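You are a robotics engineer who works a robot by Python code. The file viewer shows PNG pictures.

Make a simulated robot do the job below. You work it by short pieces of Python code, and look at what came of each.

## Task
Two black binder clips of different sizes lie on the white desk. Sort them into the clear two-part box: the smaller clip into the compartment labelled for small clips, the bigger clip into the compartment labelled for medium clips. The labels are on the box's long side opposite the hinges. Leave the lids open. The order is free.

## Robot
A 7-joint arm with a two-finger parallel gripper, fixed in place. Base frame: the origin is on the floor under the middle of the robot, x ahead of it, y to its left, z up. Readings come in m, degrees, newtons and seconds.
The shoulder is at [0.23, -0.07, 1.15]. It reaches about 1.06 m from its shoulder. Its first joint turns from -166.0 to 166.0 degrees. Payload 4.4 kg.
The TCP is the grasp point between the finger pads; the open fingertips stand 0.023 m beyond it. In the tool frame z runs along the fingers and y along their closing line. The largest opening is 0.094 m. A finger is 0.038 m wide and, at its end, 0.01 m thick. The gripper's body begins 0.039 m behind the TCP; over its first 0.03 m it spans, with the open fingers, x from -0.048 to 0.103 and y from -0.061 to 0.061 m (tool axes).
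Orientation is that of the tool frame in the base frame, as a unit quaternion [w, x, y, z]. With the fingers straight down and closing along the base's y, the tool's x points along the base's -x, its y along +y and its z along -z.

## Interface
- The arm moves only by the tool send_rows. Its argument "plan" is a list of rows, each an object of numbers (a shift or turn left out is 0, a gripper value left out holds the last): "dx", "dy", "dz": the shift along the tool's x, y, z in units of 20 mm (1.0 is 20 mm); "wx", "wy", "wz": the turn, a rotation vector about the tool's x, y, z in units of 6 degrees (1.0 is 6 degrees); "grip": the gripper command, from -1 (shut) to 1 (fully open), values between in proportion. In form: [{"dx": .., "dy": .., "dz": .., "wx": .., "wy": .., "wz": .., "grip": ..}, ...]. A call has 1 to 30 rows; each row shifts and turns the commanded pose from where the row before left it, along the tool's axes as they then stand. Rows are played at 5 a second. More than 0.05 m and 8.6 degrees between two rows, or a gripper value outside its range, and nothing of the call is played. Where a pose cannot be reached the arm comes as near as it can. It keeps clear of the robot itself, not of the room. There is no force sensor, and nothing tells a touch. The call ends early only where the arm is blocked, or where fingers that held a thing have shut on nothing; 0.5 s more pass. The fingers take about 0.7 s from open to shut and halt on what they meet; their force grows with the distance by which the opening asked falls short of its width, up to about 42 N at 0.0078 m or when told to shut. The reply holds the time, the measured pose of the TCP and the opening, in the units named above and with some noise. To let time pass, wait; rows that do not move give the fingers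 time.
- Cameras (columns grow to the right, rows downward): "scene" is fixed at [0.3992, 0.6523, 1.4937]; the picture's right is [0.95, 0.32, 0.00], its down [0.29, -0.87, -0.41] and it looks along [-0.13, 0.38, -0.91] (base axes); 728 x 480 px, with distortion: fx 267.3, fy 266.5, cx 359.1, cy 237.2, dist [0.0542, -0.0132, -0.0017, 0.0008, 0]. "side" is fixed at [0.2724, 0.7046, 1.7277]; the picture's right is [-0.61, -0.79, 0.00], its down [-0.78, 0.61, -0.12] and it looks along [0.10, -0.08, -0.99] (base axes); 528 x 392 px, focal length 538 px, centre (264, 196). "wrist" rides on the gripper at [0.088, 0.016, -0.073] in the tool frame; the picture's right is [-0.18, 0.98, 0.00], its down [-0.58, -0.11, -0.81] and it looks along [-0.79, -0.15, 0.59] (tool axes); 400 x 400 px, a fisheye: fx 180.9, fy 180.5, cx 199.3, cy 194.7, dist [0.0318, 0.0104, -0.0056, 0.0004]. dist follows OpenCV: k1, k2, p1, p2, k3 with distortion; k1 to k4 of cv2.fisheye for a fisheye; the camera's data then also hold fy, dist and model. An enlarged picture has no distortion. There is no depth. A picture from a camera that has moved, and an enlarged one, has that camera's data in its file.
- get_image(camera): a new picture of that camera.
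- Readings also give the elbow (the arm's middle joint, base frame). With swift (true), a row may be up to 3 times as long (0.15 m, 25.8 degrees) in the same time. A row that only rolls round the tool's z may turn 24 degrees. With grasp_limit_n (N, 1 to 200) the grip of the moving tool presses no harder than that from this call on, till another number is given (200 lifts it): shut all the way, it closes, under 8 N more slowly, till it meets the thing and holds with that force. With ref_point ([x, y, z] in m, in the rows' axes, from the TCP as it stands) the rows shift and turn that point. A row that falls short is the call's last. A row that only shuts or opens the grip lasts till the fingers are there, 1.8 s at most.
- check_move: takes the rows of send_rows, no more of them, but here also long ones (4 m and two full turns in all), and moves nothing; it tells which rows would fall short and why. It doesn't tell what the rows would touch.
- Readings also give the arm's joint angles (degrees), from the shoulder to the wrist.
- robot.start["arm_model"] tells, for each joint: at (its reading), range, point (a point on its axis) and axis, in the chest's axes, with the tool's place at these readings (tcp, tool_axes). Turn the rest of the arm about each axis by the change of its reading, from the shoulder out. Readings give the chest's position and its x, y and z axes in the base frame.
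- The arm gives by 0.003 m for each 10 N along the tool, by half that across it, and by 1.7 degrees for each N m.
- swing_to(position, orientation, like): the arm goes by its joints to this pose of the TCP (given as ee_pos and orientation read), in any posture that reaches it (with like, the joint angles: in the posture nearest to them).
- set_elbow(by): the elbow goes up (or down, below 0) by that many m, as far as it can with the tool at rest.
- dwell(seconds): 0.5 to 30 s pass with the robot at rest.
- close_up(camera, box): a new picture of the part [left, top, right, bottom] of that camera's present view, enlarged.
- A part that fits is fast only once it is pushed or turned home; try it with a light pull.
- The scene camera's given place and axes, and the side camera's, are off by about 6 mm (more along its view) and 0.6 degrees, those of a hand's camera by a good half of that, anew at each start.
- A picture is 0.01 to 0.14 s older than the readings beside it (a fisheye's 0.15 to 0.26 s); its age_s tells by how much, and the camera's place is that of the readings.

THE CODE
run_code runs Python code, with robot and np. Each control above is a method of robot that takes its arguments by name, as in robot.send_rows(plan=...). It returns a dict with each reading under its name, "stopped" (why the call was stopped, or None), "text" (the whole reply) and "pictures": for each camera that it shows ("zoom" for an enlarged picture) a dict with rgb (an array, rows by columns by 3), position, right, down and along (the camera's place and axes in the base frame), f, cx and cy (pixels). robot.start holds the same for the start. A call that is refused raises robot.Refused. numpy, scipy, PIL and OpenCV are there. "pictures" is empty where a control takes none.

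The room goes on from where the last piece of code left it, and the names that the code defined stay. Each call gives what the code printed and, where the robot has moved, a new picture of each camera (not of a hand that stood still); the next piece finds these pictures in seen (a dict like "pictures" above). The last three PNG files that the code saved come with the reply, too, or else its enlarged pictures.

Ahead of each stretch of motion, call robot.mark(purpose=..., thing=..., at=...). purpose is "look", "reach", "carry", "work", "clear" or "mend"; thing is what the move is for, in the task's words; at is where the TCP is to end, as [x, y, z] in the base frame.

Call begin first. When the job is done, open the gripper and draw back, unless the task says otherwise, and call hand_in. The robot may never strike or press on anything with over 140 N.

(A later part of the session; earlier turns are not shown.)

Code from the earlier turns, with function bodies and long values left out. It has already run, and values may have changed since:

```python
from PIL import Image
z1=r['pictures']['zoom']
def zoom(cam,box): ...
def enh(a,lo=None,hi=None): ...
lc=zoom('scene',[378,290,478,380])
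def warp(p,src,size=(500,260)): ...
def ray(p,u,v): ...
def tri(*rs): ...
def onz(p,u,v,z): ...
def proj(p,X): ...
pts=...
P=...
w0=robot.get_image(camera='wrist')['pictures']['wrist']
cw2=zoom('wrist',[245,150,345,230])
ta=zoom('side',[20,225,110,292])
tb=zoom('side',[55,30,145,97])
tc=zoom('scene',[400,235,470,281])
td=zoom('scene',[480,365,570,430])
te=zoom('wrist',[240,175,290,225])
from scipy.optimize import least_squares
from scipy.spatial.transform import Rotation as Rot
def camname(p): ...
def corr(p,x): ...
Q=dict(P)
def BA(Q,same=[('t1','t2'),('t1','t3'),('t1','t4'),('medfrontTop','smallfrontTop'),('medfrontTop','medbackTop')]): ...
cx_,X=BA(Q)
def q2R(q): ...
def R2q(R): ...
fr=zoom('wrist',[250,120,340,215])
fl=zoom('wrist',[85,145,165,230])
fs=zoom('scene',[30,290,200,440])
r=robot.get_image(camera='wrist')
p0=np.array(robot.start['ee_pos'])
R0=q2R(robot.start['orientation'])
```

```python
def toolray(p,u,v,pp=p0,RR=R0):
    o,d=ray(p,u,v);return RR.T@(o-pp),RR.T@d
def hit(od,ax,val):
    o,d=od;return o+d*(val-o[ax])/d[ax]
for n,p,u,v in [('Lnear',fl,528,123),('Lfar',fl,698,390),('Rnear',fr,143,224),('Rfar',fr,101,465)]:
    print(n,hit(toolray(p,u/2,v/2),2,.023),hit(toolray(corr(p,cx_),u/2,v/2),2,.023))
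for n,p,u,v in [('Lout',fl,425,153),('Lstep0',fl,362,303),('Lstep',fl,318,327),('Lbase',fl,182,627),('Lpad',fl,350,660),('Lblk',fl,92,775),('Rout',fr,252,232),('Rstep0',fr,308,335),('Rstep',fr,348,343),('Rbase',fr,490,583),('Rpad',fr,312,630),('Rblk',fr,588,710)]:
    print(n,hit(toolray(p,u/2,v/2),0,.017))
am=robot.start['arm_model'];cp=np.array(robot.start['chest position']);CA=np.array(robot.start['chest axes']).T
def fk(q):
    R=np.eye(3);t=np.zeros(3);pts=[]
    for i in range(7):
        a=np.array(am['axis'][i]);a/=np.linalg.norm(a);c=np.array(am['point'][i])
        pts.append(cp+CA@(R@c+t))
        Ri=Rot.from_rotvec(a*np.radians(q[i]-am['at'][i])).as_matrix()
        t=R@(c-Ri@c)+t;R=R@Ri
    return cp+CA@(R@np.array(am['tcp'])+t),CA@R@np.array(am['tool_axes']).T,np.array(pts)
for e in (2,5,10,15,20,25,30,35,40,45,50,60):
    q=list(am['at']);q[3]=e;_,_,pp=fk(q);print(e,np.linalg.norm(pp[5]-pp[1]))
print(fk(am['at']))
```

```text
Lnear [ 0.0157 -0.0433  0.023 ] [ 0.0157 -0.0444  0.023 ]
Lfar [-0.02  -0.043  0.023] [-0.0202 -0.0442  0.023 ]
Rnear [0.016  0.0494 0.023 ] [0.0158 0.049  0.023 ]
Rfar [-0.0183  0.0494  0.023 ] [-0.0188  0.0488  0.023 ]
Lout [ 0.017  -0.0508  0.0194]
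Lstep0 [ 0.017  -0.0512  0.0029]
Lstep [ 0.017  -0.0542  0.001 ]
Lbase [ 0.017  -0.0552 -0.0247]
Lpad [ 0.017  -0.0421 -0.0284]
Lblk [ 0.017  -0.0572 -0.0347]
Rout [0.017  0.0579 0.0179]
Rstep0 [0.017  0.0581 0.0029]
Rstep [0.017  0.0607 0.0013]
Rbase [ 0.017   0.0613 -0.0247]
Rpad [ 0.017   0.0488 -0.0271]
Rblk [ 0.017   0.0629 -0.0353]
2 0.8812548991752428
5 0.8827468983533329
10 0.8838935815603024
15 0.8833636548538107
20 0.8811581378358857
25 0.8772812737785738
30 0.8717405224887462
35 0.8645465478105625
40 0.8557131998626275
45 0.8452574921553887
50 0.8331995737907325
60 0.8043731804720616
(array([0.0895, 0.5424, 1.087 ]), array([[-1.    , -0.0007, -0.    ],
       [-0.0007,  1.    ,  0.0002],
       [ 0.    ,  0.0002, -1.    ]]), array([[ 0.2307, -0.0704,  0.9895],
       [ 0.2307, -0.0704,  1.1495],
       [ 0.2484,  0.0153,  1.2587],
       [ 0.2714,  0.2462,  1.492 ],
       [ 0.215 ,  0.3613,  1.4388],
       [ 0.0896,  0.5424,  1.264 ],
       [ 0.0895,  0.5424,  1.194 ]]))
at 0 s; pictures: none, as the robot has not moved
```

```python
FING=[(fl,528/2,123/2,1,-1),(fl,698/2,390/2,-1,-1),(fr,143/2,224/2,1,1),(fr,101/2,465/2,-1,1)]
FING=[(p,u,v,sx,sy*0.047,p0,R0) for p,u,v,sx,sy in FING]
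SAME=[('t1','t2'),('t1','t3'),('t1','t4'),('medfrontTop','smallfrontTop'),('medfrontTop','medbackTop'),('medfrontTop','smallbackTop'),('medfrontBot','smallfrontBot')]
def BA(Q,same=SAME,show=None):
    keys=list(Q)
    X0=np.array([tri(*[ray(*a) for a in Q[k]])[0] for k in keys])
    sig=np.array(([.004,.004,.007]+[np.radians(.4)]*3)*2+[.002,.002,.003]+[np.radians(.25)]*3)
    def f(x):
        X=x[19:].reshape(-1,3);r=list(x[:18]/sig);r.append((x[18]-0.018)/0.001)
        cache={}
        def cc(p):
            if id(p) not in cache:cache[id(p)]=corr(p,x)
            return cache[id(p)]
        for k,Xk in zip(keys,X):
            for p,u,v in Q[k]:
                o,d=ray(cc(p),u,v);w=Xk-o
                r+=list((w-d*(w@d))/(0.0002+0.0004*np.linalg.norm(w)))
        for p,u,v,sx,y,pp,RR in FING:
            o,d=ray(cc(p),u,v);w=pp+RR@np.array([sx*x[18],y,0.0225])-o
            r+=list((w-d*(w@d))/0.0006)
        for a,b in same:r.append((X[keys.index(a),2]-X[keys.index(b),2])/0.0007)
        return np.array(r)
    s=least_squares(f,np.r_[np.zeros(18),0.018,X0.ravel()],x_scale=0.01)
    C=np.linalg.inv(s.jac.T@s.jac);sd=np.sqrt(np.diag(C))
    print('cost',s.cost,'halfw',s.x[18]);print(s.x[:18].reshape(3,6)/sig.reshape(3,6))
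    X=dict(zip(keys,s.x[19:].reshape(-1,3)))
    for k,e in zip(keys,sd[19:].reshape(-1,3)):
        if show is None or k in show:print(k,X[k],e)
    return s.x[:18],X
cx_,X=BA(Q)
from scipy.spatial.transform import Slerp
SH=np.array([0.2307,-0.0704,1.1495])
def ori(yaw,lean=0,leandir=0):
    a=np.radians(yaw);x=np.array([np.cos(a),np.sin(a),0]);z=np.array([0,0,-1.]);R=np.stack([x,np.cross(z,x),z],1)
    b=np.radians(leandir);d=np.array([np.cos(b),np.sin(b),0])
    return Rot.from_rotvec(np.cross(z,d)*np.radians(lean)).as_matrix()@R
def reach(p,R):return np.linalg.norm(p-0.177*R[:,2]-SH)
def G(w):return float(np.clip(w/0.094*2-1,-1,1))
def torows(start,poses):
    p,R=start;rows=[]
    for it in poses:
        p2,R2=it[0],it[1]
        d=R.T@(p2-p)/0.02;w=np.degrees(Rot.from_matrix(R.T@R2).as_rotvec())/6
        row=dict(zip(['dx','dy','dz','wx','wy','wz'],[float(round(v,5)) for v in np.r_[d,w]]))
        if len(it)>2 and it[2] is not None:row['grip']=float(it[2])
        rows.append(row);p,R=p2,R2
    return rows
cmd=(p0.copy(),ori(180))
test=[(np.array([.319,.661,.768]),ori(170)),(np.array([.49,.77,.86]),ori(226.3,15,72)),(np.array([.503,.788,.787]),ori(226.3,15,72)),(np.array([.245,.797,.767]),ori(256.4,7,76.4)),(np.array([.562,.734,.782]),ori(226.3,6,67))]
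print([reach(*t) for t in test])
print(robot.check_move(plan=torows(cmd,test))['text'])
```

```text
cost 13.200236328434222 halfw 0.017805579512312562
[[ 0.0246 -0.285   0.2473  0.3835 -0.3347  0.4978]
 [ 0.216  -0.1594 -0.0128  0.7389  0.5782 -0.9164]
 [-1.4361 -0.0151 -0.9953 -0.248  -1.021   0.4187]]
sA [0.3158 0.663  0.7458] [0.0028 0.0015 0.0039]
sB [0.3143 0.6553 0.746 ] [0.0028 0.0014 0.0039]
sSpA [0.3273 0.6665 0.749 ] [0.0029 0.0015 0.0039]
sSpB [0.3241 0.6478 0.7486] [0.0029 0.0014 0.0039]
sTip [0.2901 0.6637 0.7415] [0.0026 0.0014 0.004 ]
mA [0.239  0.7987 0.7474] [0.0024 0.0022 0.004 ]
mB [0.2494 0.7961 0.7474] [0.0024 0.0022 0.004 ]
mSpA [0.2353 0.8149 0.7511] [0.0023 0.0023 0.004 ]
mSpB [0.2601 0.8088 0.7516] [0.0025 0.0023 0.004 ]
mTip [0.2365 0.7659 0.7419] [0.0023 0.002  0.0041]
t1 [0.4764 0.9474 0.747 ] [0.0042 0.0036 0.0045]
t2 [0.5358 1.0068 0.7471] [0.0048 0.0042 0.0046]
t3 [0.7334 0.6926 0.7468] [0.0064 0.0024 0.0046]
t4 [0.7924 0.7519 0.747 ] [0.007  0.0028 0.0046]
medfrontTop [0.569  0.6801 0.8041] [0.0047 0.0019 0.0037]
medbackTop [0.6123 0.7261 0.805 ] [0.0051 0.0022 0.0037]
medfrontBot [0.569  0.6789 0.744 ] [0.0048 0.002  0.0042]
midfrontTop [0.5078 0.737  0.8128] [0.0043 0.0021 0.0072]
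smallfrontTop [0.4503 0.7939 0.8041] [0.0037 0.0023 0.0037]
smallfrontBot [0.4487 0.794  0.744 ] [0.0039 0.0024 0.0043]
medbackfloor [0.6096 0.7263 0.7461] [0.0059 0.0024 0.0099]
smallbackTop [0.4939 0.8397 0.8041] [0.0041 0.0027 0.0037]
lidS [0.5237 0.8662 0.7467] [0.0046 0.0032 0.0069]
lidM [0.6422 0.7589 0.7343] [0.0063 0.0027 0.01  ]
[np.float64(0.7645672632280303), np.float64(0.8420718223512991), np.float64(0.875940726078814), np.float64(0.8713838549327156), np.float64(0.8727158043164966)]
every row is in reach
at 0 s; pictures: scene, wrist, side
```

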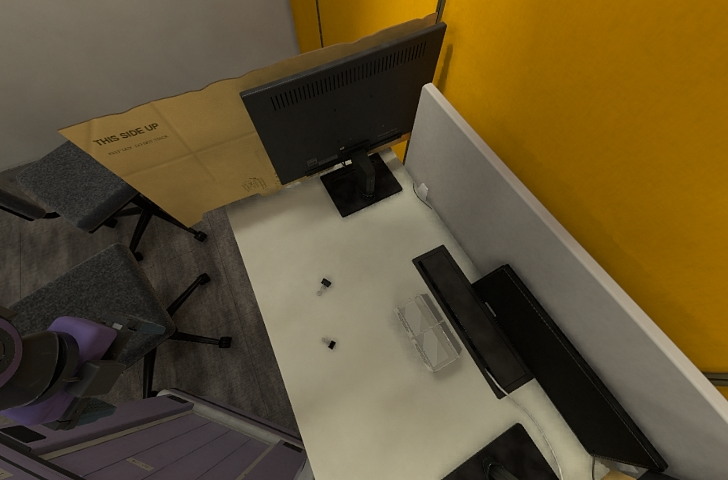

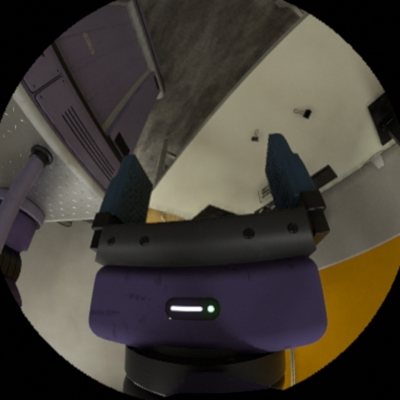

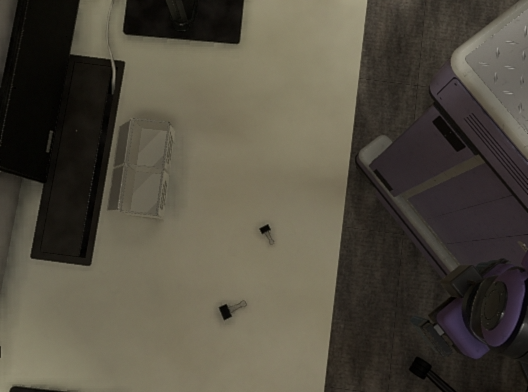

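```python
from math import comb
def bez(ctrl,Rs,n,g=None,rspan=(0,1),gspan=(0,1)):
    ctrl=np.array(ctrl);m=len(ctrl)-1;t=np.linspace(0,1,400)
    B=sum(comb(m,i)*(t**i*(1-t)**(m-i))[:,None]*ctrl[i] for i in range(m+1))
    L=np.r_[0,np.cumsum(np.linalg.norm(np.diff(B,axis=0),axis=1))];L/=L[-1]
    sl=Slerp([0,1],Rot.from_matrix(np.array(Rs)));out=[]
    for k in range(1,n+1):
        s=0.5-0.5*np.cos(np.pi*k/n)
        p=np.array([np.interp(s,L,B[:,j]) for j in range(3)])
        sr=np.clip((s-rspan[0])/(rspan[1]-rspan[0]),0,1);sg=np.clip((s-gspan[0])/(gspan[1]-gspan[0]),0,1)
        out.append((p,sl(sr).as_matrix(),None if g is None else g[0]+(g[1]-g[0])*sg))
    return out
def go(poses,**kw):
    global cmd,last
    last=robot.send_rows(plan=torows(cmd,poses),**kw)
    cmd=(poses[-1][0].copy(),poses[-1][1].copy())
    print(last['text']);print('stopped',last['stopped'])
    print('err',np.array(last['ee_pos'])-cmd[0],np.degrees(Rot.from_matrix(q2R(last['orientation'])@cmd[1].T).as_rotvec()))
    return last
pre=np.array([0.316,0.659,0.805])
path=bez([cmd[0],[0.27,0.636,0.98],pre+[0,0,0.08],pre],[cmd[1],ori(170)],16,g=(1,G(0.044)),gspan=(0.1,0.8))
robot.mark(purpose='reach',thing='smaller binder clip',at=[0.316,0.659,0.766])
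r1=go(path)
```

```text
clock: 4.2
ee_pos: [0.3157, 0.6583, 0.8063]
orientation: [-0.002, 0.084, 0.996, -0.003]
gripper_width: 0.0428
joint angles: [-69.8, 70.5, 23.6, 74.5, -34.1, 42.2, 114.6]
elbow: [0.3685, 0.3579, 1.2699]
joints allow a turn about the tool's z of: [100.0, -300.0]
chest position: [0.2318, 0.0007, 1.149]
chest axes: [[1.0, 0.0, -0.001], [0.0, 1.0, -0.0011], [0.001, 0.0011, 1.0]]
stopped None
err [-0.0003 -0.0007  0.0013] [-0.3226  0.2584  0.3585]
at 4 s; pictures: scene, wrist, side
```

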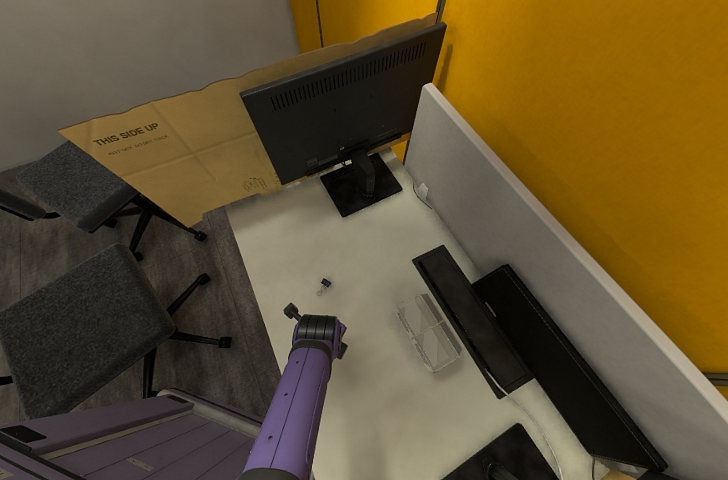

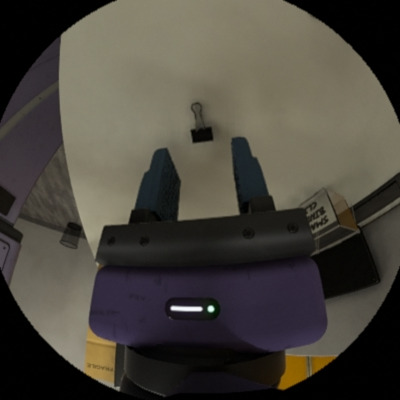

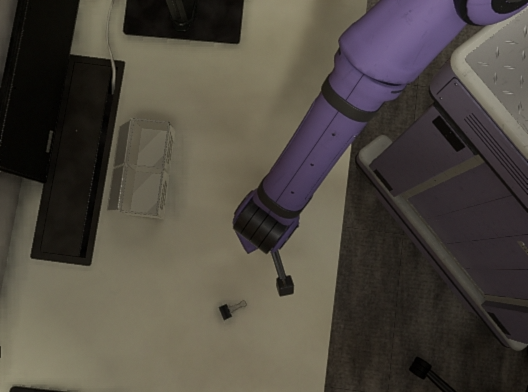

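```python
w1=zoom('wrist',[172,92,232,152]); w1f=zoom('wrist',[145,120,255,200]); w1b=zoom('wrist',[290,175,370,255])
def sv(p,n,k=2,lo=0,hi=None):
    a=enh(p['rgb'],lo,hi);Image.fromarray(a).resize((int(a.shape[1]*k),int(a.shape[0]*k)),Image.BICUBIC).save(n)
sv(w1,'a.png',2.5);sv(w1f,'b.png',2.5);sv(w1b,'c.png',2.5)
for k in ['sA','sB','sSpA','sSpB','sTip']:print(k,proj(corr(w1,cx_),X[k])*2.5)
for k in ['smallfrontTop','smallfrontBot','smallbackTop','lidS']:print(k,proj(corr(w1b,cx_),X[k])*2.5)
p1=np.array(r1['ee_pos']);R1=q2R(r1['orientation']);print(R1.T@(w1['position']-p1),[R1.T@w1[k] for k in ('right','down','along')])
```

```text
sA [[602.5635 719.3471]]
sB [[476.3707 739.4947]]
sSpA [[713.3866 882.2741]]
sSpB [[419.1204 921.5046]]
sTip [[466.0889 278.1729]]
smallfrontTop [[526.4964 571.6318]]
smallfrontBot [[337.8729 250.8771]]
smallbackTop [[761.3477 634.3116]]
lidS [[657.2536 398.4847]]
[ 0.0895  0.0162 -0.0716] [array([-0.1862,  0.9826, -0.0014]), array([-0.5796, -0.1109, -0.8072]), array([-0.7933, -0.1495,  0.5902])]
at 4 s; pictures: a.png, b.png, c.png
```

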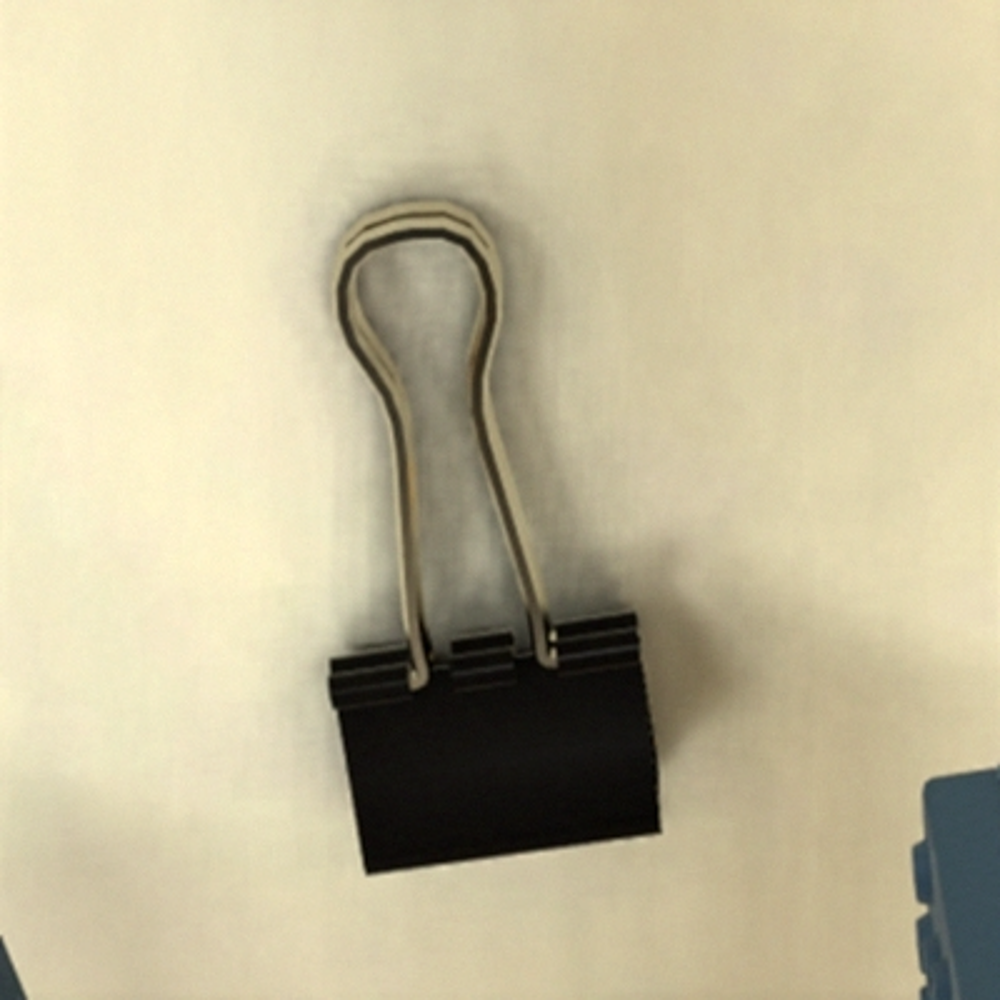

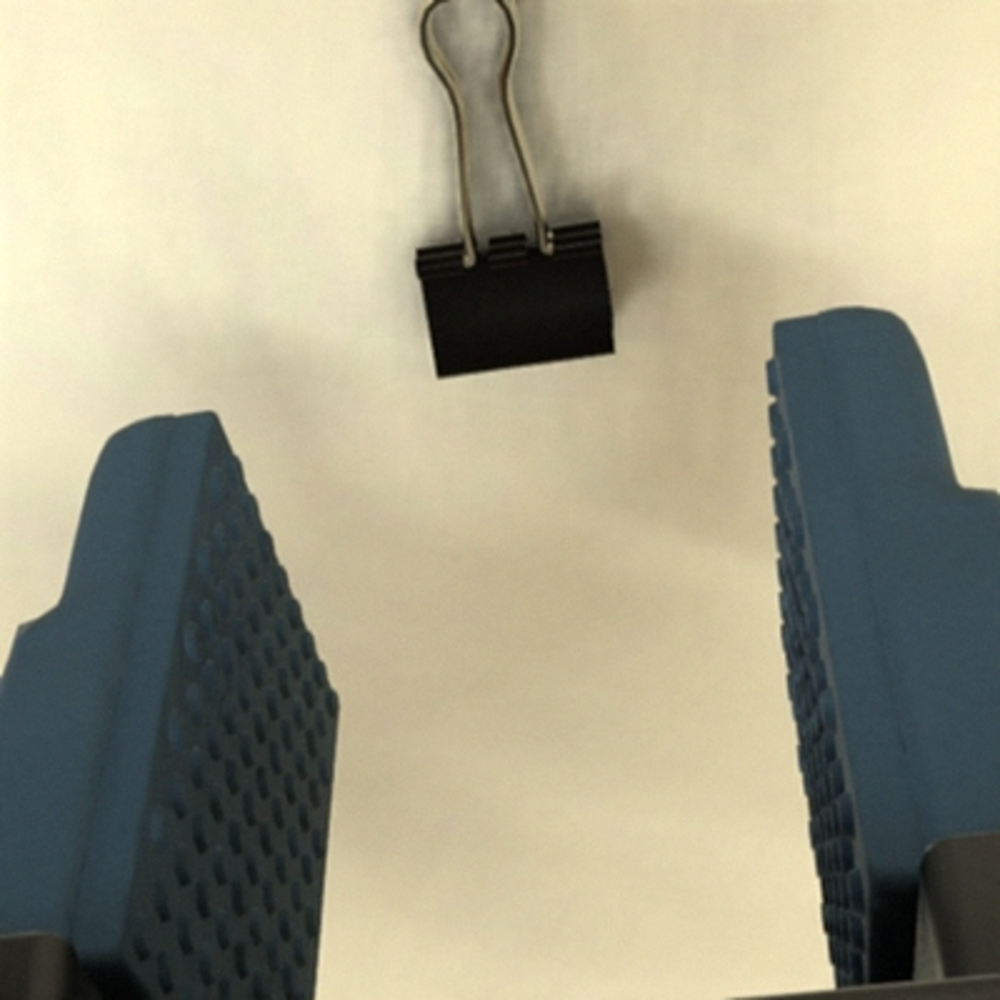

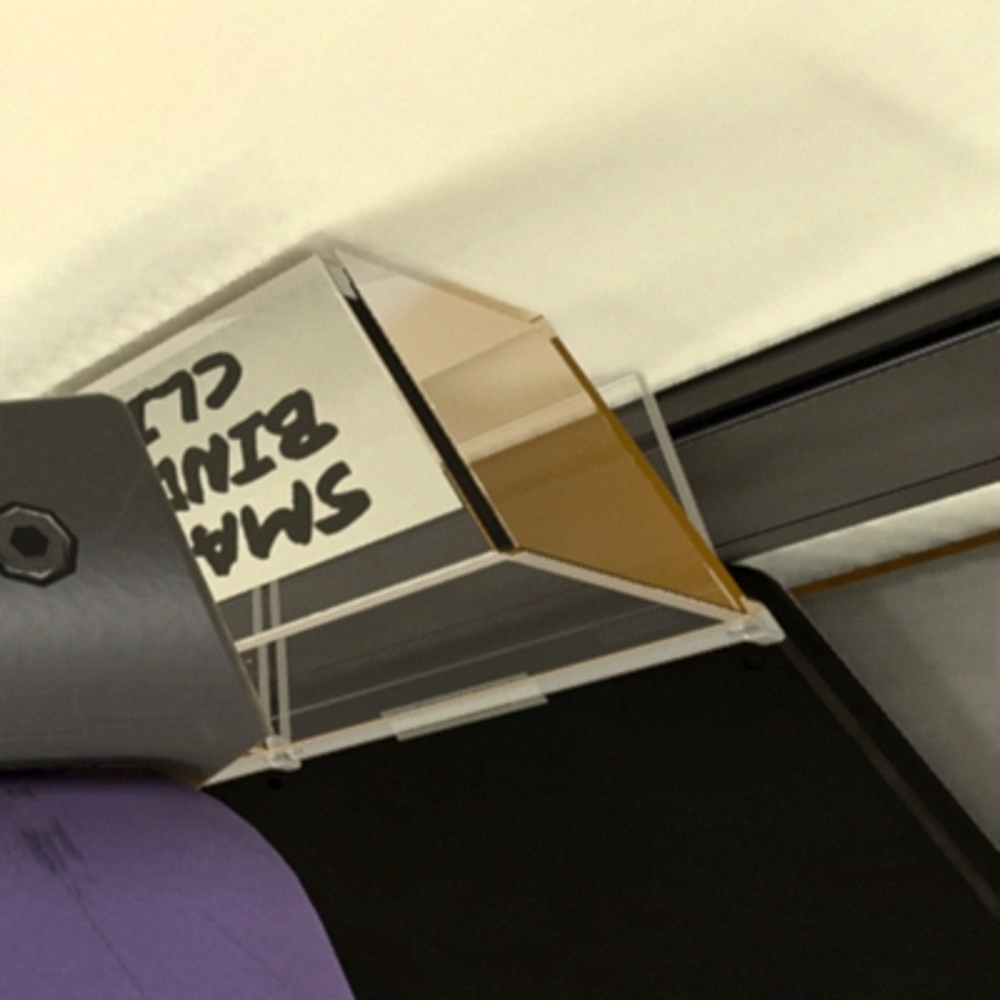

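```python
def camR(p):return np.stack([p['right'],p['down'],p['along']],1)
RCT=Rot.from_matrix(np.array([R0.T@camR(w0),R1.T@camR(w1)])).mean().as_matrix()
PCT=np.array([0.088,0.016,-0.0728])
def toolpose(p):
    R=Rot.from_matrix(camR(p)@RCT.T).as_matrix();return np.array(p['position'])-R@PCT,R
print(toolpose(w0)[0],p0,toolpose(w1)[0],p1, np.degrees(Rot.from_matrix(toolpose(w1)[1]@cmd[1].T).as_rotvec()),np.degrees(Rot.from_matrix(toolpose(w0)[1]@ori(180).T).as_rotvec()))
print('fk',fk(r1['joint angles'])[0])
FING=[(a[0],a[1],a[2],a[3],a[4],*toolpose(a[0])) for a in FING[:4]]
FING+=[(w1f,215/2.5,410/2.5,1,-0.0218,*toolpose(w1f)),(w1f,339/2.5,700/2.5,-1,-0.0218,*toolpose(w1f)),(w1f,773/2.5,321/2.5,1,0.0218,*toolpose(w1f))]
Q2={k:list(v) for k,v in Q.items()}
for k,u,v in [('sA',548,660),('sB',418,681),('sSpA',662,832),('sSpB',367,875),('sTip',417,229)]:Q2[k].append((w1,u/2.5,v/2.5))
for k,u,v in [('smallfrontTop',507,554),('smallfrontBot',322,232),('smallbackTop',748,620),('lidS',637,372)]:Q2[k].append((w1b,u/2.5,v/2.5))
def BA(Q,same=SAME,show=None):
    global VOFF
    keys=list(Q)
    views=sorted({tuple(np.round(p['position'],4)) for k in keys for p,_,_ in Q[k] if camname(p)=='wrist'})
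    nv=len(views);n0=19+6*nv
    X0=np.array([tri(*[ray(*a) for a in Q[k]])[0] for k in keys])
    sig=np.array(([.004,.004,.007]+[np.radians(.4)]*3)*2+[.002,.002,.003]+[np.radians(.25)]*3)
    sv_=np.array(([.0006]*3+[np.radians(.08)]*3)*nv)
    def f(x):
        X=x[n0:].reshape(-1,3);r=list(x[:18]/sig);r.append((x[18]-0.018)/0.001);r+=list(x[19:n0]/sv_)
        cache={}
        def cc(p):
            if id(p) not in cache:cache[id(p)]=corr(p,x)
            return cache[id(p)]
        for k,Xk in zip(keys,X):
            for p,u,v in Q[k]:
                o,d=ray(cc(p),u,v)
                key=tuple(np.round(p['position'],4))
                if key in views:
                    j=19+6*views.index(key);o=o+x[j:j+3];d=d+np.cross(x[j+3:j+6],d)
                w=Xk-o
                r+=list((w-d*(w@d))/((0.0001+0.0003*np.linalg.norm(w))*(1 if k in P else 2.5)))
        for p,u,v,sx,y,pp,RR in FING:
            o,d=ray(cc(p),u,v);w=pp+RR@np.array([sx*x[18],y,0.0225])-o
            r+=list((w-d*(w@d))/0.0007)
        for a,b in same:r.append((X[keys.index(a),2]-X[keys.index(b),2])/0.0007)
        return np.array(r)
    s=least_squares(f,np.r_[np.zeros(18),0.018,np.zeros(6*nv),X0.ravel()],x_scale=0.01)
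    C=np.linalg.inv(s.jac.T@s.jac);sd=np.sqrt(np.diag(C))
    print('cost',s.cost,'halfw',s.x[18]);print(s.x[:18].reshape(3,6)/sig.reshape(3,6));print((s.x[19:n0]/sv_).reshape(-1,6))
    X=dict(zip(keys,s.x[n0:].reshape(-1,3)))
    for k,e in zip(keys,sd[n0:].reshape(-1,3)):
        if show is None or k in show:print(k,X[k],e)
    return s.x[:18],X
cx_,X=BA(Q2)
tp,tR=toolpose(w1)
for k in ['sA','sB','sSpA','sSpB','sTip']:print(k,tR.T@(X[k]-tp))
```

```text
[0.0896 0.5445 1.0857] [0.0886 0.5439 1.0863] [0.3142 0.6586 0.8052] [0.3157 0.6583 0.8063] [-0.3527  0.2191  0.2605] [-0.0918  0.1582  0.0981]
fk [0.3151 0.6575 0.8077]
cost 26.853688250821317 halfw 0.017818772425743357
[[-0.3196 -0.1572  0.6618  0.0645 -0.4832  0.6851]
 [ 0.3939 -0.2589  0.4267  0.5556  0.8236 -0.9785]
 [-0.7299  0.3053 -0.6481  0.7627 -1.7595 -0.6354]]
[[-0.6197 -0.3966 -0.4948 -0.3946  0.5625 -0.3422]
 [ 0.6816  0.4429  0.5686 -0.1206 -0.1943  0.2322]]
sA [0.3137 0.6614 0.7433] [0.0011 0.0007 0.0014]
sB [0.3122 0.6536 0.7436] [0.0011 0.0007 0.0014]
sSpA [0.3254 0.6649 0.7467] [0.0011 0.0007 0.0013]
sSpB [0.3221 0.6462 0.7466] [0.0011 0.0007 0.0013]
sTip [0.2886 0.6623 0.7396] [0.001  0.0007 0.0015]
mA [0.2372 0.797  0.745 ] [0.0011 0.0008 0.0016]
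mB [0.2476 0.7944 0.7449] [0.0011 0.0008 0.0015]
mSpA [0.2335 0.8132 0.7487] [0.0011 0.0008 0.0016]
mSpB [0.2583 0.8071 0.749 ] [0.0011 0.0008 0.0016]
mTip [0.2346 0.7642 0.7397] [0.001  0.0008 0.0015]
t1 [0.4751 0.9463 0.7413] [0.0018 0.0014 0.0021]
t2 [0.5344 1.0057 0.7412] [0.002  0.0017 0.0022]
t3 [0.7324 0.691  0.7411] [0.0025 0.0015 0.0021]
t4 [0.7915 0.7503 0.7412] [0.0028 0.0017 0.0022]
medfrontTop [0.5671 0.6785 0.8005] [0.0016 0.0012 0.0014]
medbackTop [0.6106 0.7246 0.8007] [0.0018 0.0012 0.0015]
medfrontBot [0.5672 0.6773 0.7399] [0.0017 0.0012 0.0016]
midfrontTop [0.5059 0.7354 0.81  ] [0.0025 0.0014 0.0103]
smallfrontTop [0.4485 0.7923 0.8007] [0.0014 0.001  0.0013]
smallfrontBot [0.4468 0.7926 0.7399] [0.0015 0.001  0.0015]
medbackfloor [0.6085 0.7248 0.7399] [0.005  0.0017 0.0151]
smallbackTop [0.492  0.8383 0.8006] [0.0016 0.0011 0.0014]
lidS [0.5226 0.8655 0.7391] [0.0017 0.0013 0.0018]
lidM [0.6414 0.7575 0.7273] [0.0055 0.0021 0.0152]
sA [0.0008 0.0031 0.0619]
sB [ 0.001  -0.0048  0.0616]
sSpA [-0.01    0.0085  0.0584]
sSpB [-0.01   -0.0105  0.0586]
sTip [ 0.0257 -0.0002  0.0657]
at 4 s; pictures: none, as the robot has not moved
```

```python
gs=np.array([0.315,0.658,0.7626])
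robot.mark(purpose='reach',thing='smaller binder clip',at=gs.tolist())
r2=go(bez([cmd[0],gs],[cmd[1],ori(170)],5,g=(G(0.044),G(0.032))))
w2=zoom('wrist',[160,110,250,200]);sv(w2,'a.png',2.5)
for k in ['sA','sB','sSpA','sSpB','sTip']:print(k,proj(corr(w2,cx_),X[k])*2.5)
print(toolpose(w2)[0])
```

```text
clock: 5.5
ee_pos: [0.3153, 0.656, 0.7645]
orientation: [-0.001, 0.088, 0.996, 0.0]
gripper_width: 0.0329
joint angles: [-70.8, 74.3, 22.0, 72.6, -34.3, 39.6, 114.9]
elbow: [0.3671, 0.3683, 1.2404]
joints allow a turn about the tool's z of: [110.0, -300.0]
chest position: [0.2318, 0.0008, 1.149]
chest axes: [[1.0, 0.0, -0.001], [0.0, 1.0, -0.0011], [0.001, 0.0011, 1.0]]
stopped None
err [ 0.0003 -0.002   0.0019] [ 0.01    0.1142 -0.0983]
sA [[524.8607 612.9982]]
sB [[413.4876 629.7275]]
sSpA [[622.5057 743.7594]]
sSpB [[369.0033 773.8983]]
sTip [[404.8599 279.9802]]
[0.3137 0.6578 0.7636]
at 6 s; pictures: scene, wrist, side, a.png
```

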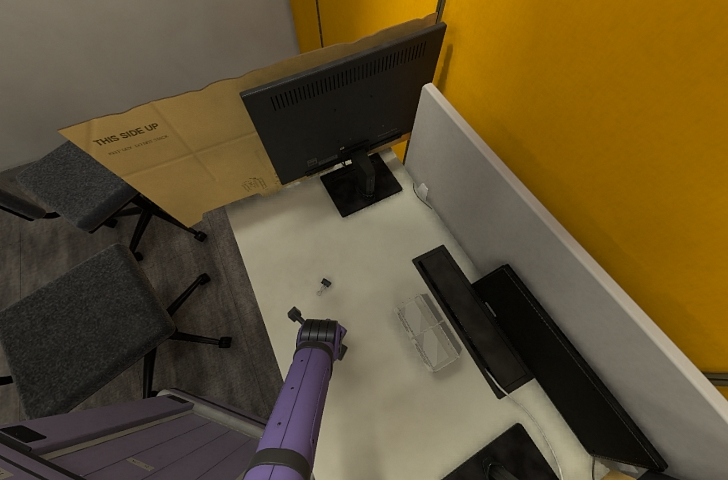

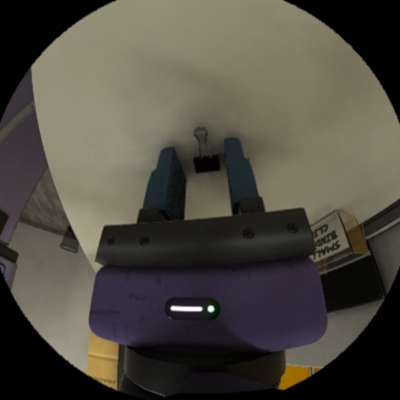

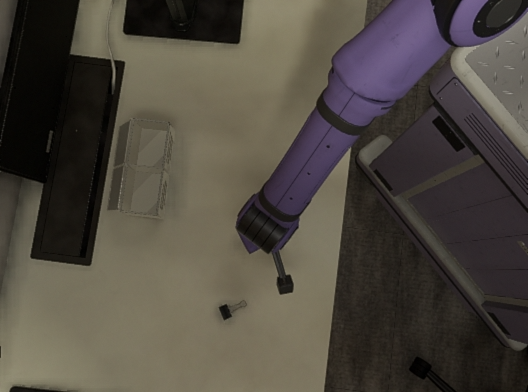

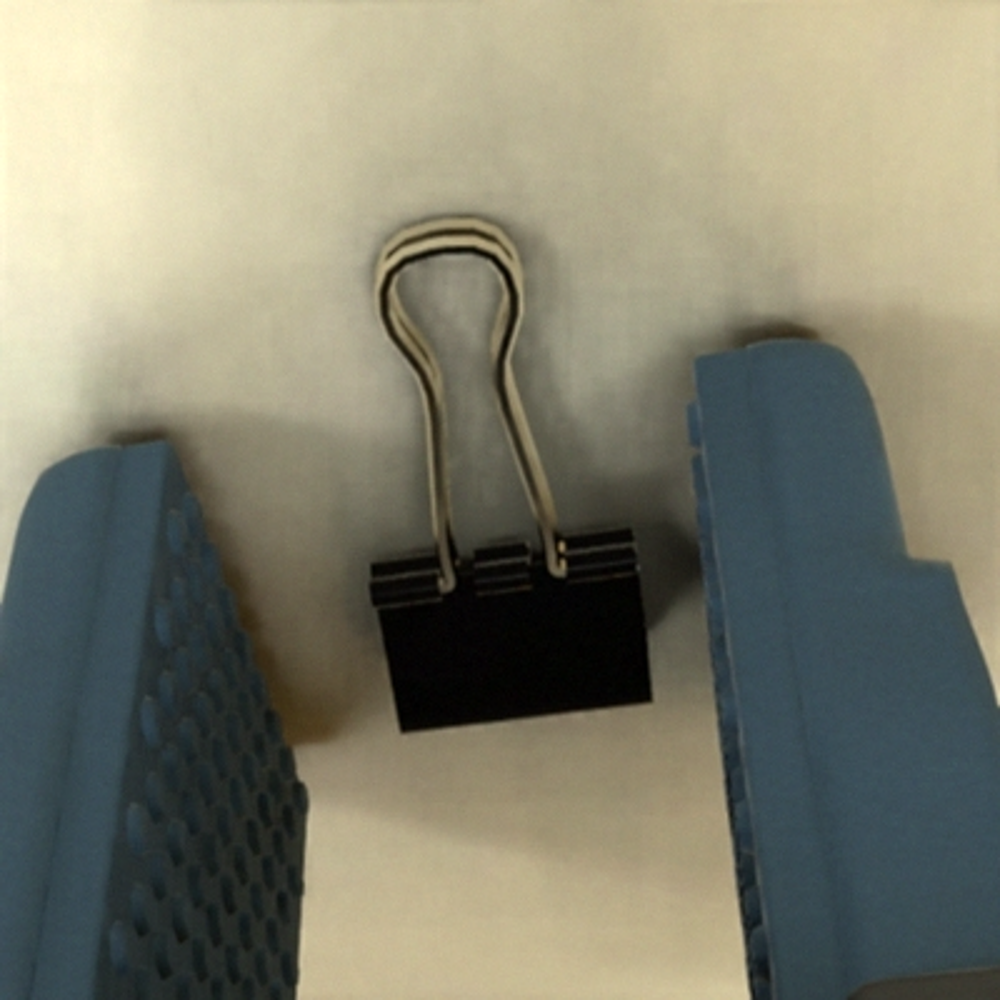

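```python
def bywidth(p,a,b,W):
    tp,tR=toolpose(p);c=corr(p,cx_)
    ra=toolray(c,*a,tp,tR);rb=toolray(c,*b,tp,tR)
    zs=np.linspace(0,0.12,2401);i=np.argmin([abs(np.linalg.norm(hit(ra,2,z)-hit(rb,2,z))-W) for z in zs])
    return hit(ra,2,zs[i]),hit(rb,2,zs[i])
print(np.linalg.norm(X['sSpA']-X['sSpB']))
print('spine',bywidth(w2,(653/2.5,701/2.5),(401/2.5,732/2.5),0.019))
print('spine before',bywidth(w1,(662/2.5,832/2.5),(367/2.5,875/2.5),0.019))
tp,tR=toolpose(w2)
for u,v in ((169,441),(694,357),(307,790)):print(hit(toolray(corr(w2,cx_),u/2.5,v/2.5,tp,tR),2,0.0225))
print(fk(r2['joint angles'])[0],w2['age_s'])
w2b=zoom('wrist',[160,110,250,200]);sv(w2b,'a.png',2.5);print(w2b['age_s'],toolpose(w2b)[0])
w2c=zoom('wrist',[295,195,375,275]);sv(w2c,'b.png',2.5)
for k in ['smallfrontTop','smallfrontBot','smallbackTop','lidS']:print(k,proj(corr(w2c,cx_),X[k])*2.5)
```

```text
0.018986652924967543
spine (array([-0.01  ,  0.0116,  0.0205]), array([-0.0099, -0.0074,  0.0205]))
spine before (array([-0.0099,  0.0081,  0.059 ]), array([-0.0096, -0.0109,  0.059 ]))
[ 0.0178 -0.0171  0.0225]
[0.0179 0.0169 0.0225]
[-0.0172 -0.0166  0.0225]
[0.3146 0.6549 0.7645] 0.217
0.217 [0.3137 0.6578 0.7636]
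smallfrontTop [[590.9314 616.7953]]
smallfrontBot [[371.703  246.9273]]
smallbackTop [[817.6235 653.4728]]
lidS [[666.3802 353.93  ]]
at 6 s; pictures: a.png, b.png
```

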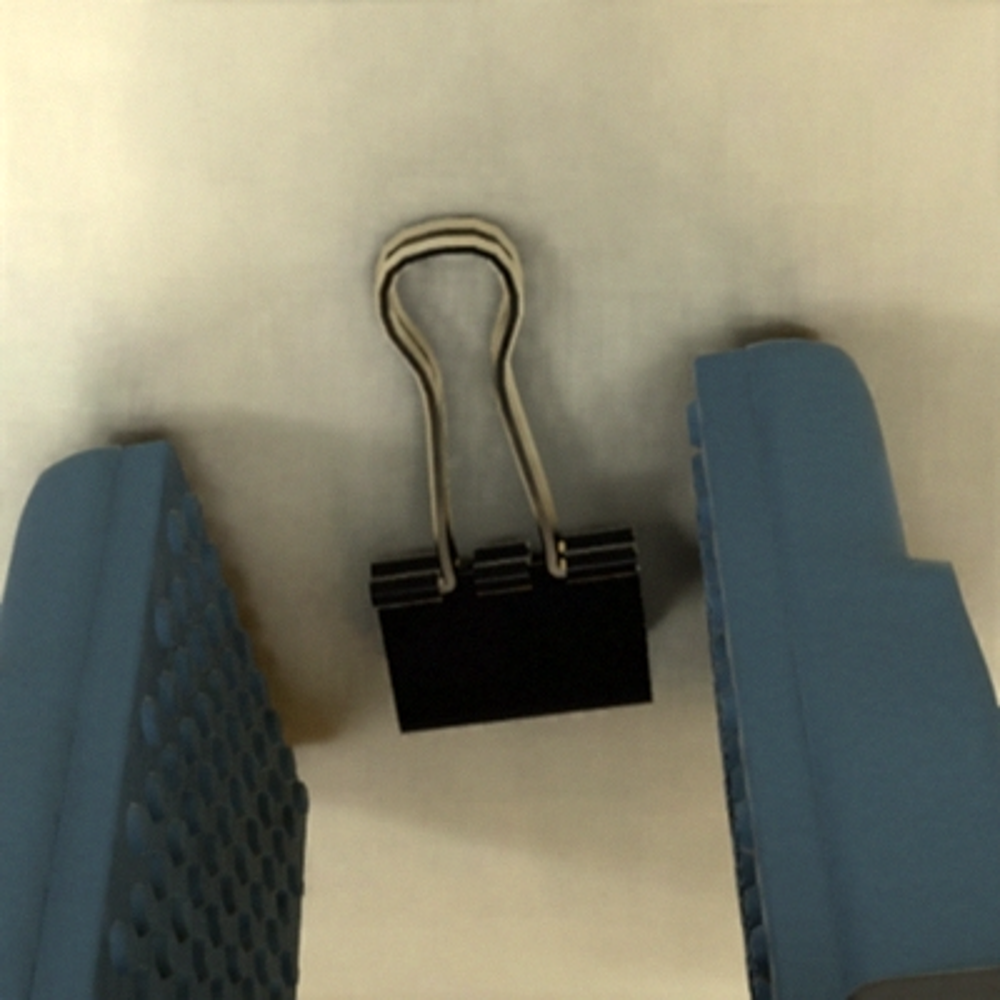

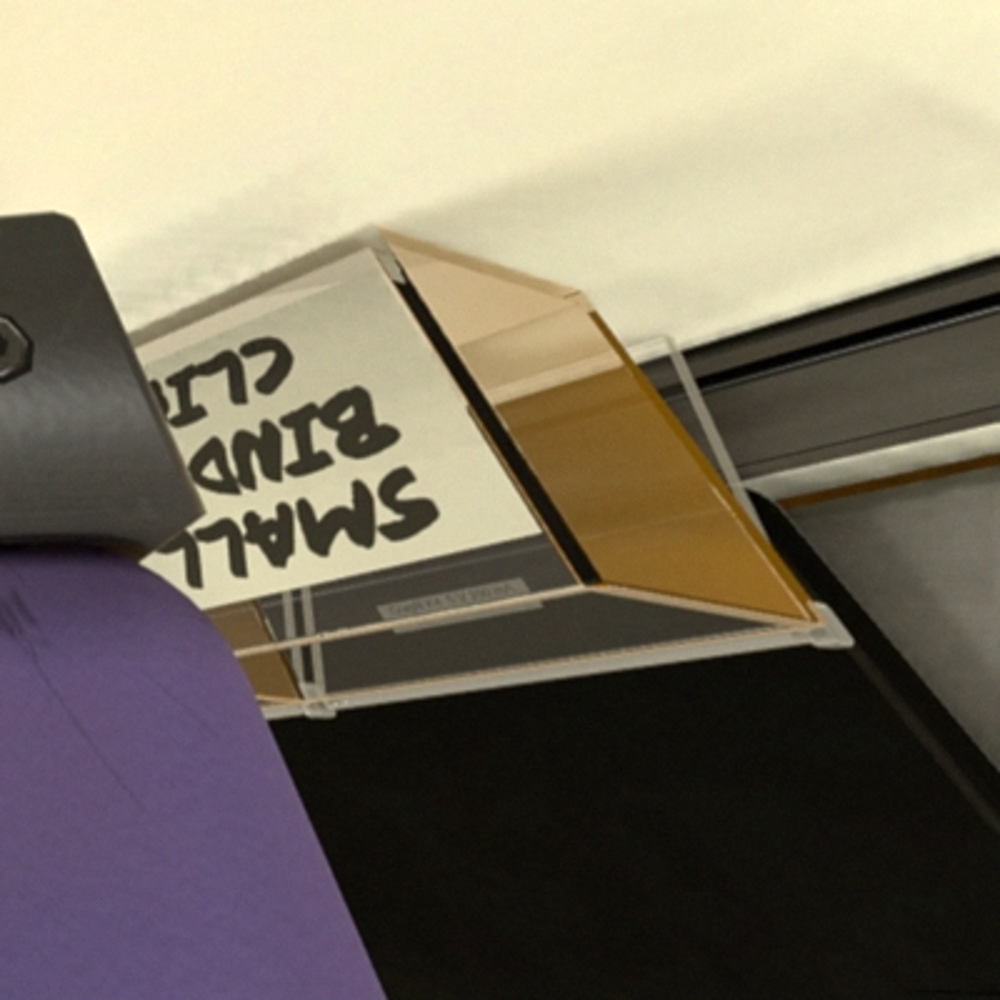

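```python
r3=robot.dwell(seconds=0.5);print(r3['text'])
w3=zoom('wrist',[160,110,250,200]);sv(w3,'a.png',2.5);print(w3['age_s'],toolpose(w3)[0],fk(r3['joint angles'])[0])
w3c=zoom('wrist',[295,195,375,275]);sv(w3c,'b.png',2.5)
for k in ['sA','sB','sSpA','sSpB','sTip']:print(k,proj(corr(w3,cx_),X[k])*2.5)
for k in ['smallfrontTop','smallfrontBot','smallbackTop','lidS']:print(k,proj(corr(w3c,cx_),X[k])*2.5)
```

```text
clock: 6.0
ee_pos: [0.3154, 0.6558, 0.7646]
orientation: [-0.001, 0.088, 0.996, 0.0]
gripper_width: 0.0329
joint angles: [-70.8, 74.2, 22.0, 72.6, -34.3, 39.6, 114.9]
elbow: [0.3671, 0.3683, 1.2404]
chest position: [0.2318, 0.0008, 1.149]
chest axes: [[1.0, 0.0, -0.001], [0.0, 1.0, -0.0011], [0.001, 0.0011, 1.0]]
0.228 [0.3138 0.6576 0.7637] [0.3148 0.6555 0.7657]
sA [[527.0539 610.1024]]
sB [[415.6007 626.8877]]
sSpA [[624.7007 741.0338]]
sSpB [[371.0073 771.3072]]
sTip [[407.2142 276.4624]]
smallfrontTop [[592.8842 615.5223]]
smallfrontBot [[373.1325 245.6884]]
smallbackTop [[819.5642 652.2869]]
lidS [[667.8068 352.8282]]
at 6 s; pictures: scene, wrist, side, a.png, b.png
```

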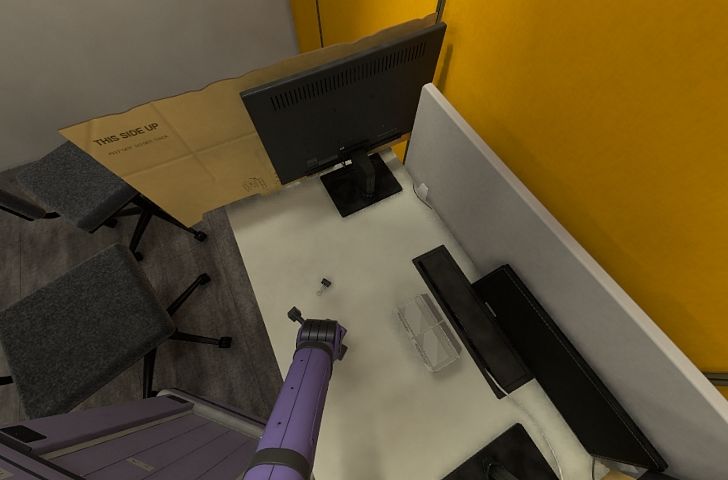

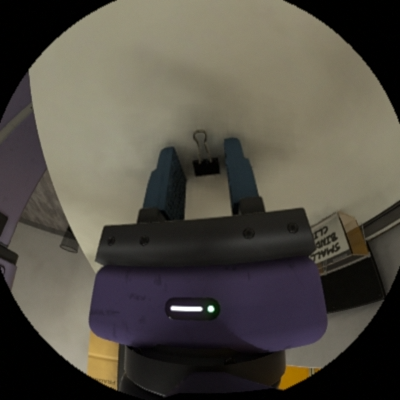

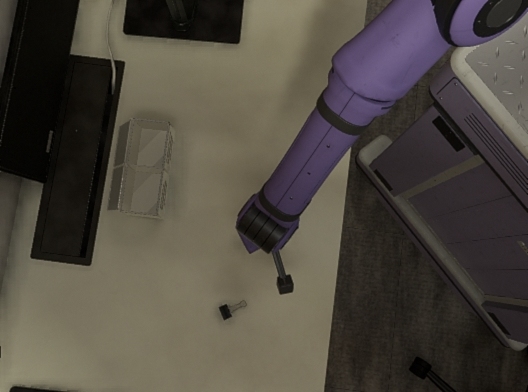

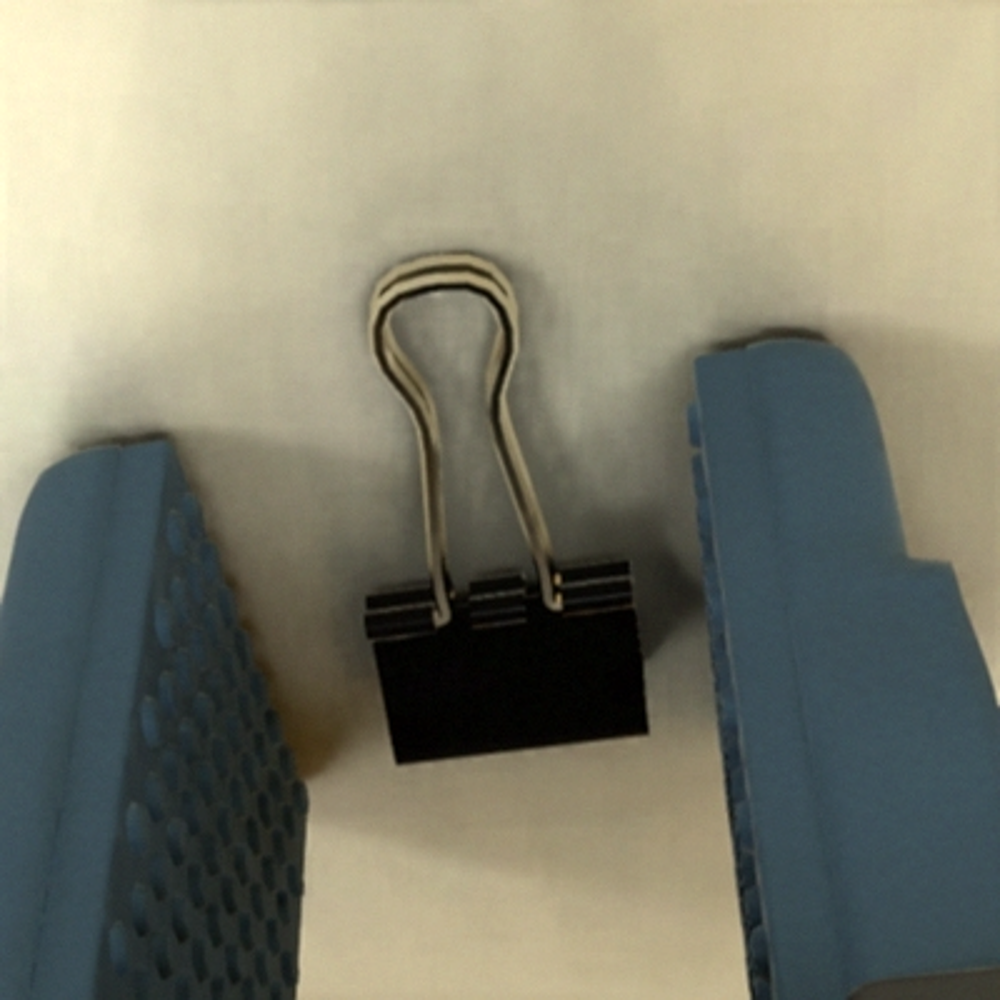

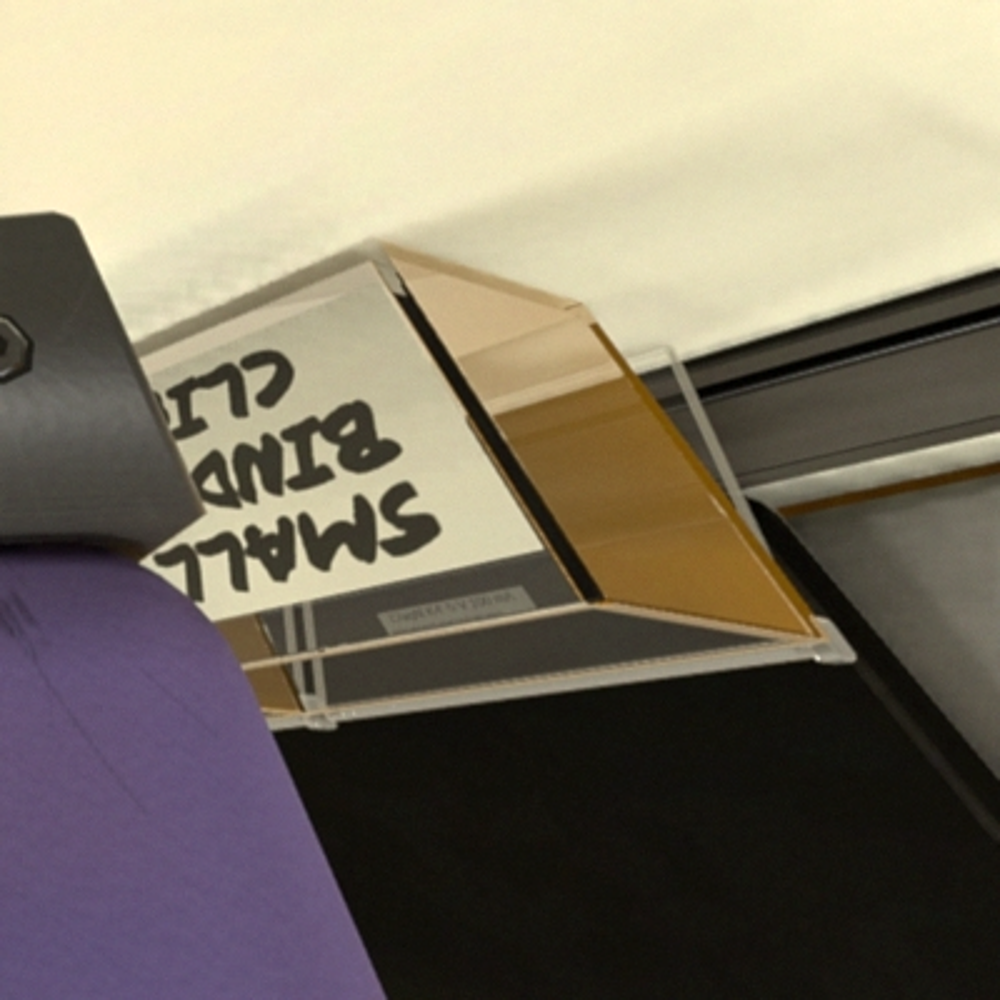

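```python
print('spine',bywidth(w3,(649/2.5,734/2.5),(396/2.5,765/2.5),0.019))
gs2=cmd[0]+cmd[1]@np.array([0,0.0015,0.0015])
robot.mark(purpose='reach',thing='smaller binder clip',at=gs2.tolist())
r4=go([(gs2,cmd[1],G(0.028)),(gs2,cmd[1],-1)],grasp_limit_n=18)
w4=zoom('wrist',[160,110,250,200]);sv(w4,'a.png',2.5)
```

```text
spine (array([-0.0109,  0.0111,  0.018 ]), array([-0.0108, -0.0079,  0.018 ]))
clock: 7.3
ee_pos: [0.3166, 0.658, 0.7636]
orientation: [-0.002, 0.087, 0.996, -0.001]
gripper_width: 0.0185
joint angles: [-70.8, 74.6, 22.1, 71.9, -34.2, 40.1, 114.5]
elbow: [0.3679, 0.3709, 1.2409]
joints allow a turn about the tool's z of: [100.0, -300.0]
chest position: [0.2318, 0.0008, 1.149]
chest axes: [[1.0, 0.0, -0.001], [0.0, 1.0, -0.0011], [0.001, 0.0011, 1.0]]
stopped None
err [ 0.0013 -0.0015  0.0025] [-0.0942  0.2383  0.0158]
at 7 s; pictures: scene, wrist, side, a.png
```

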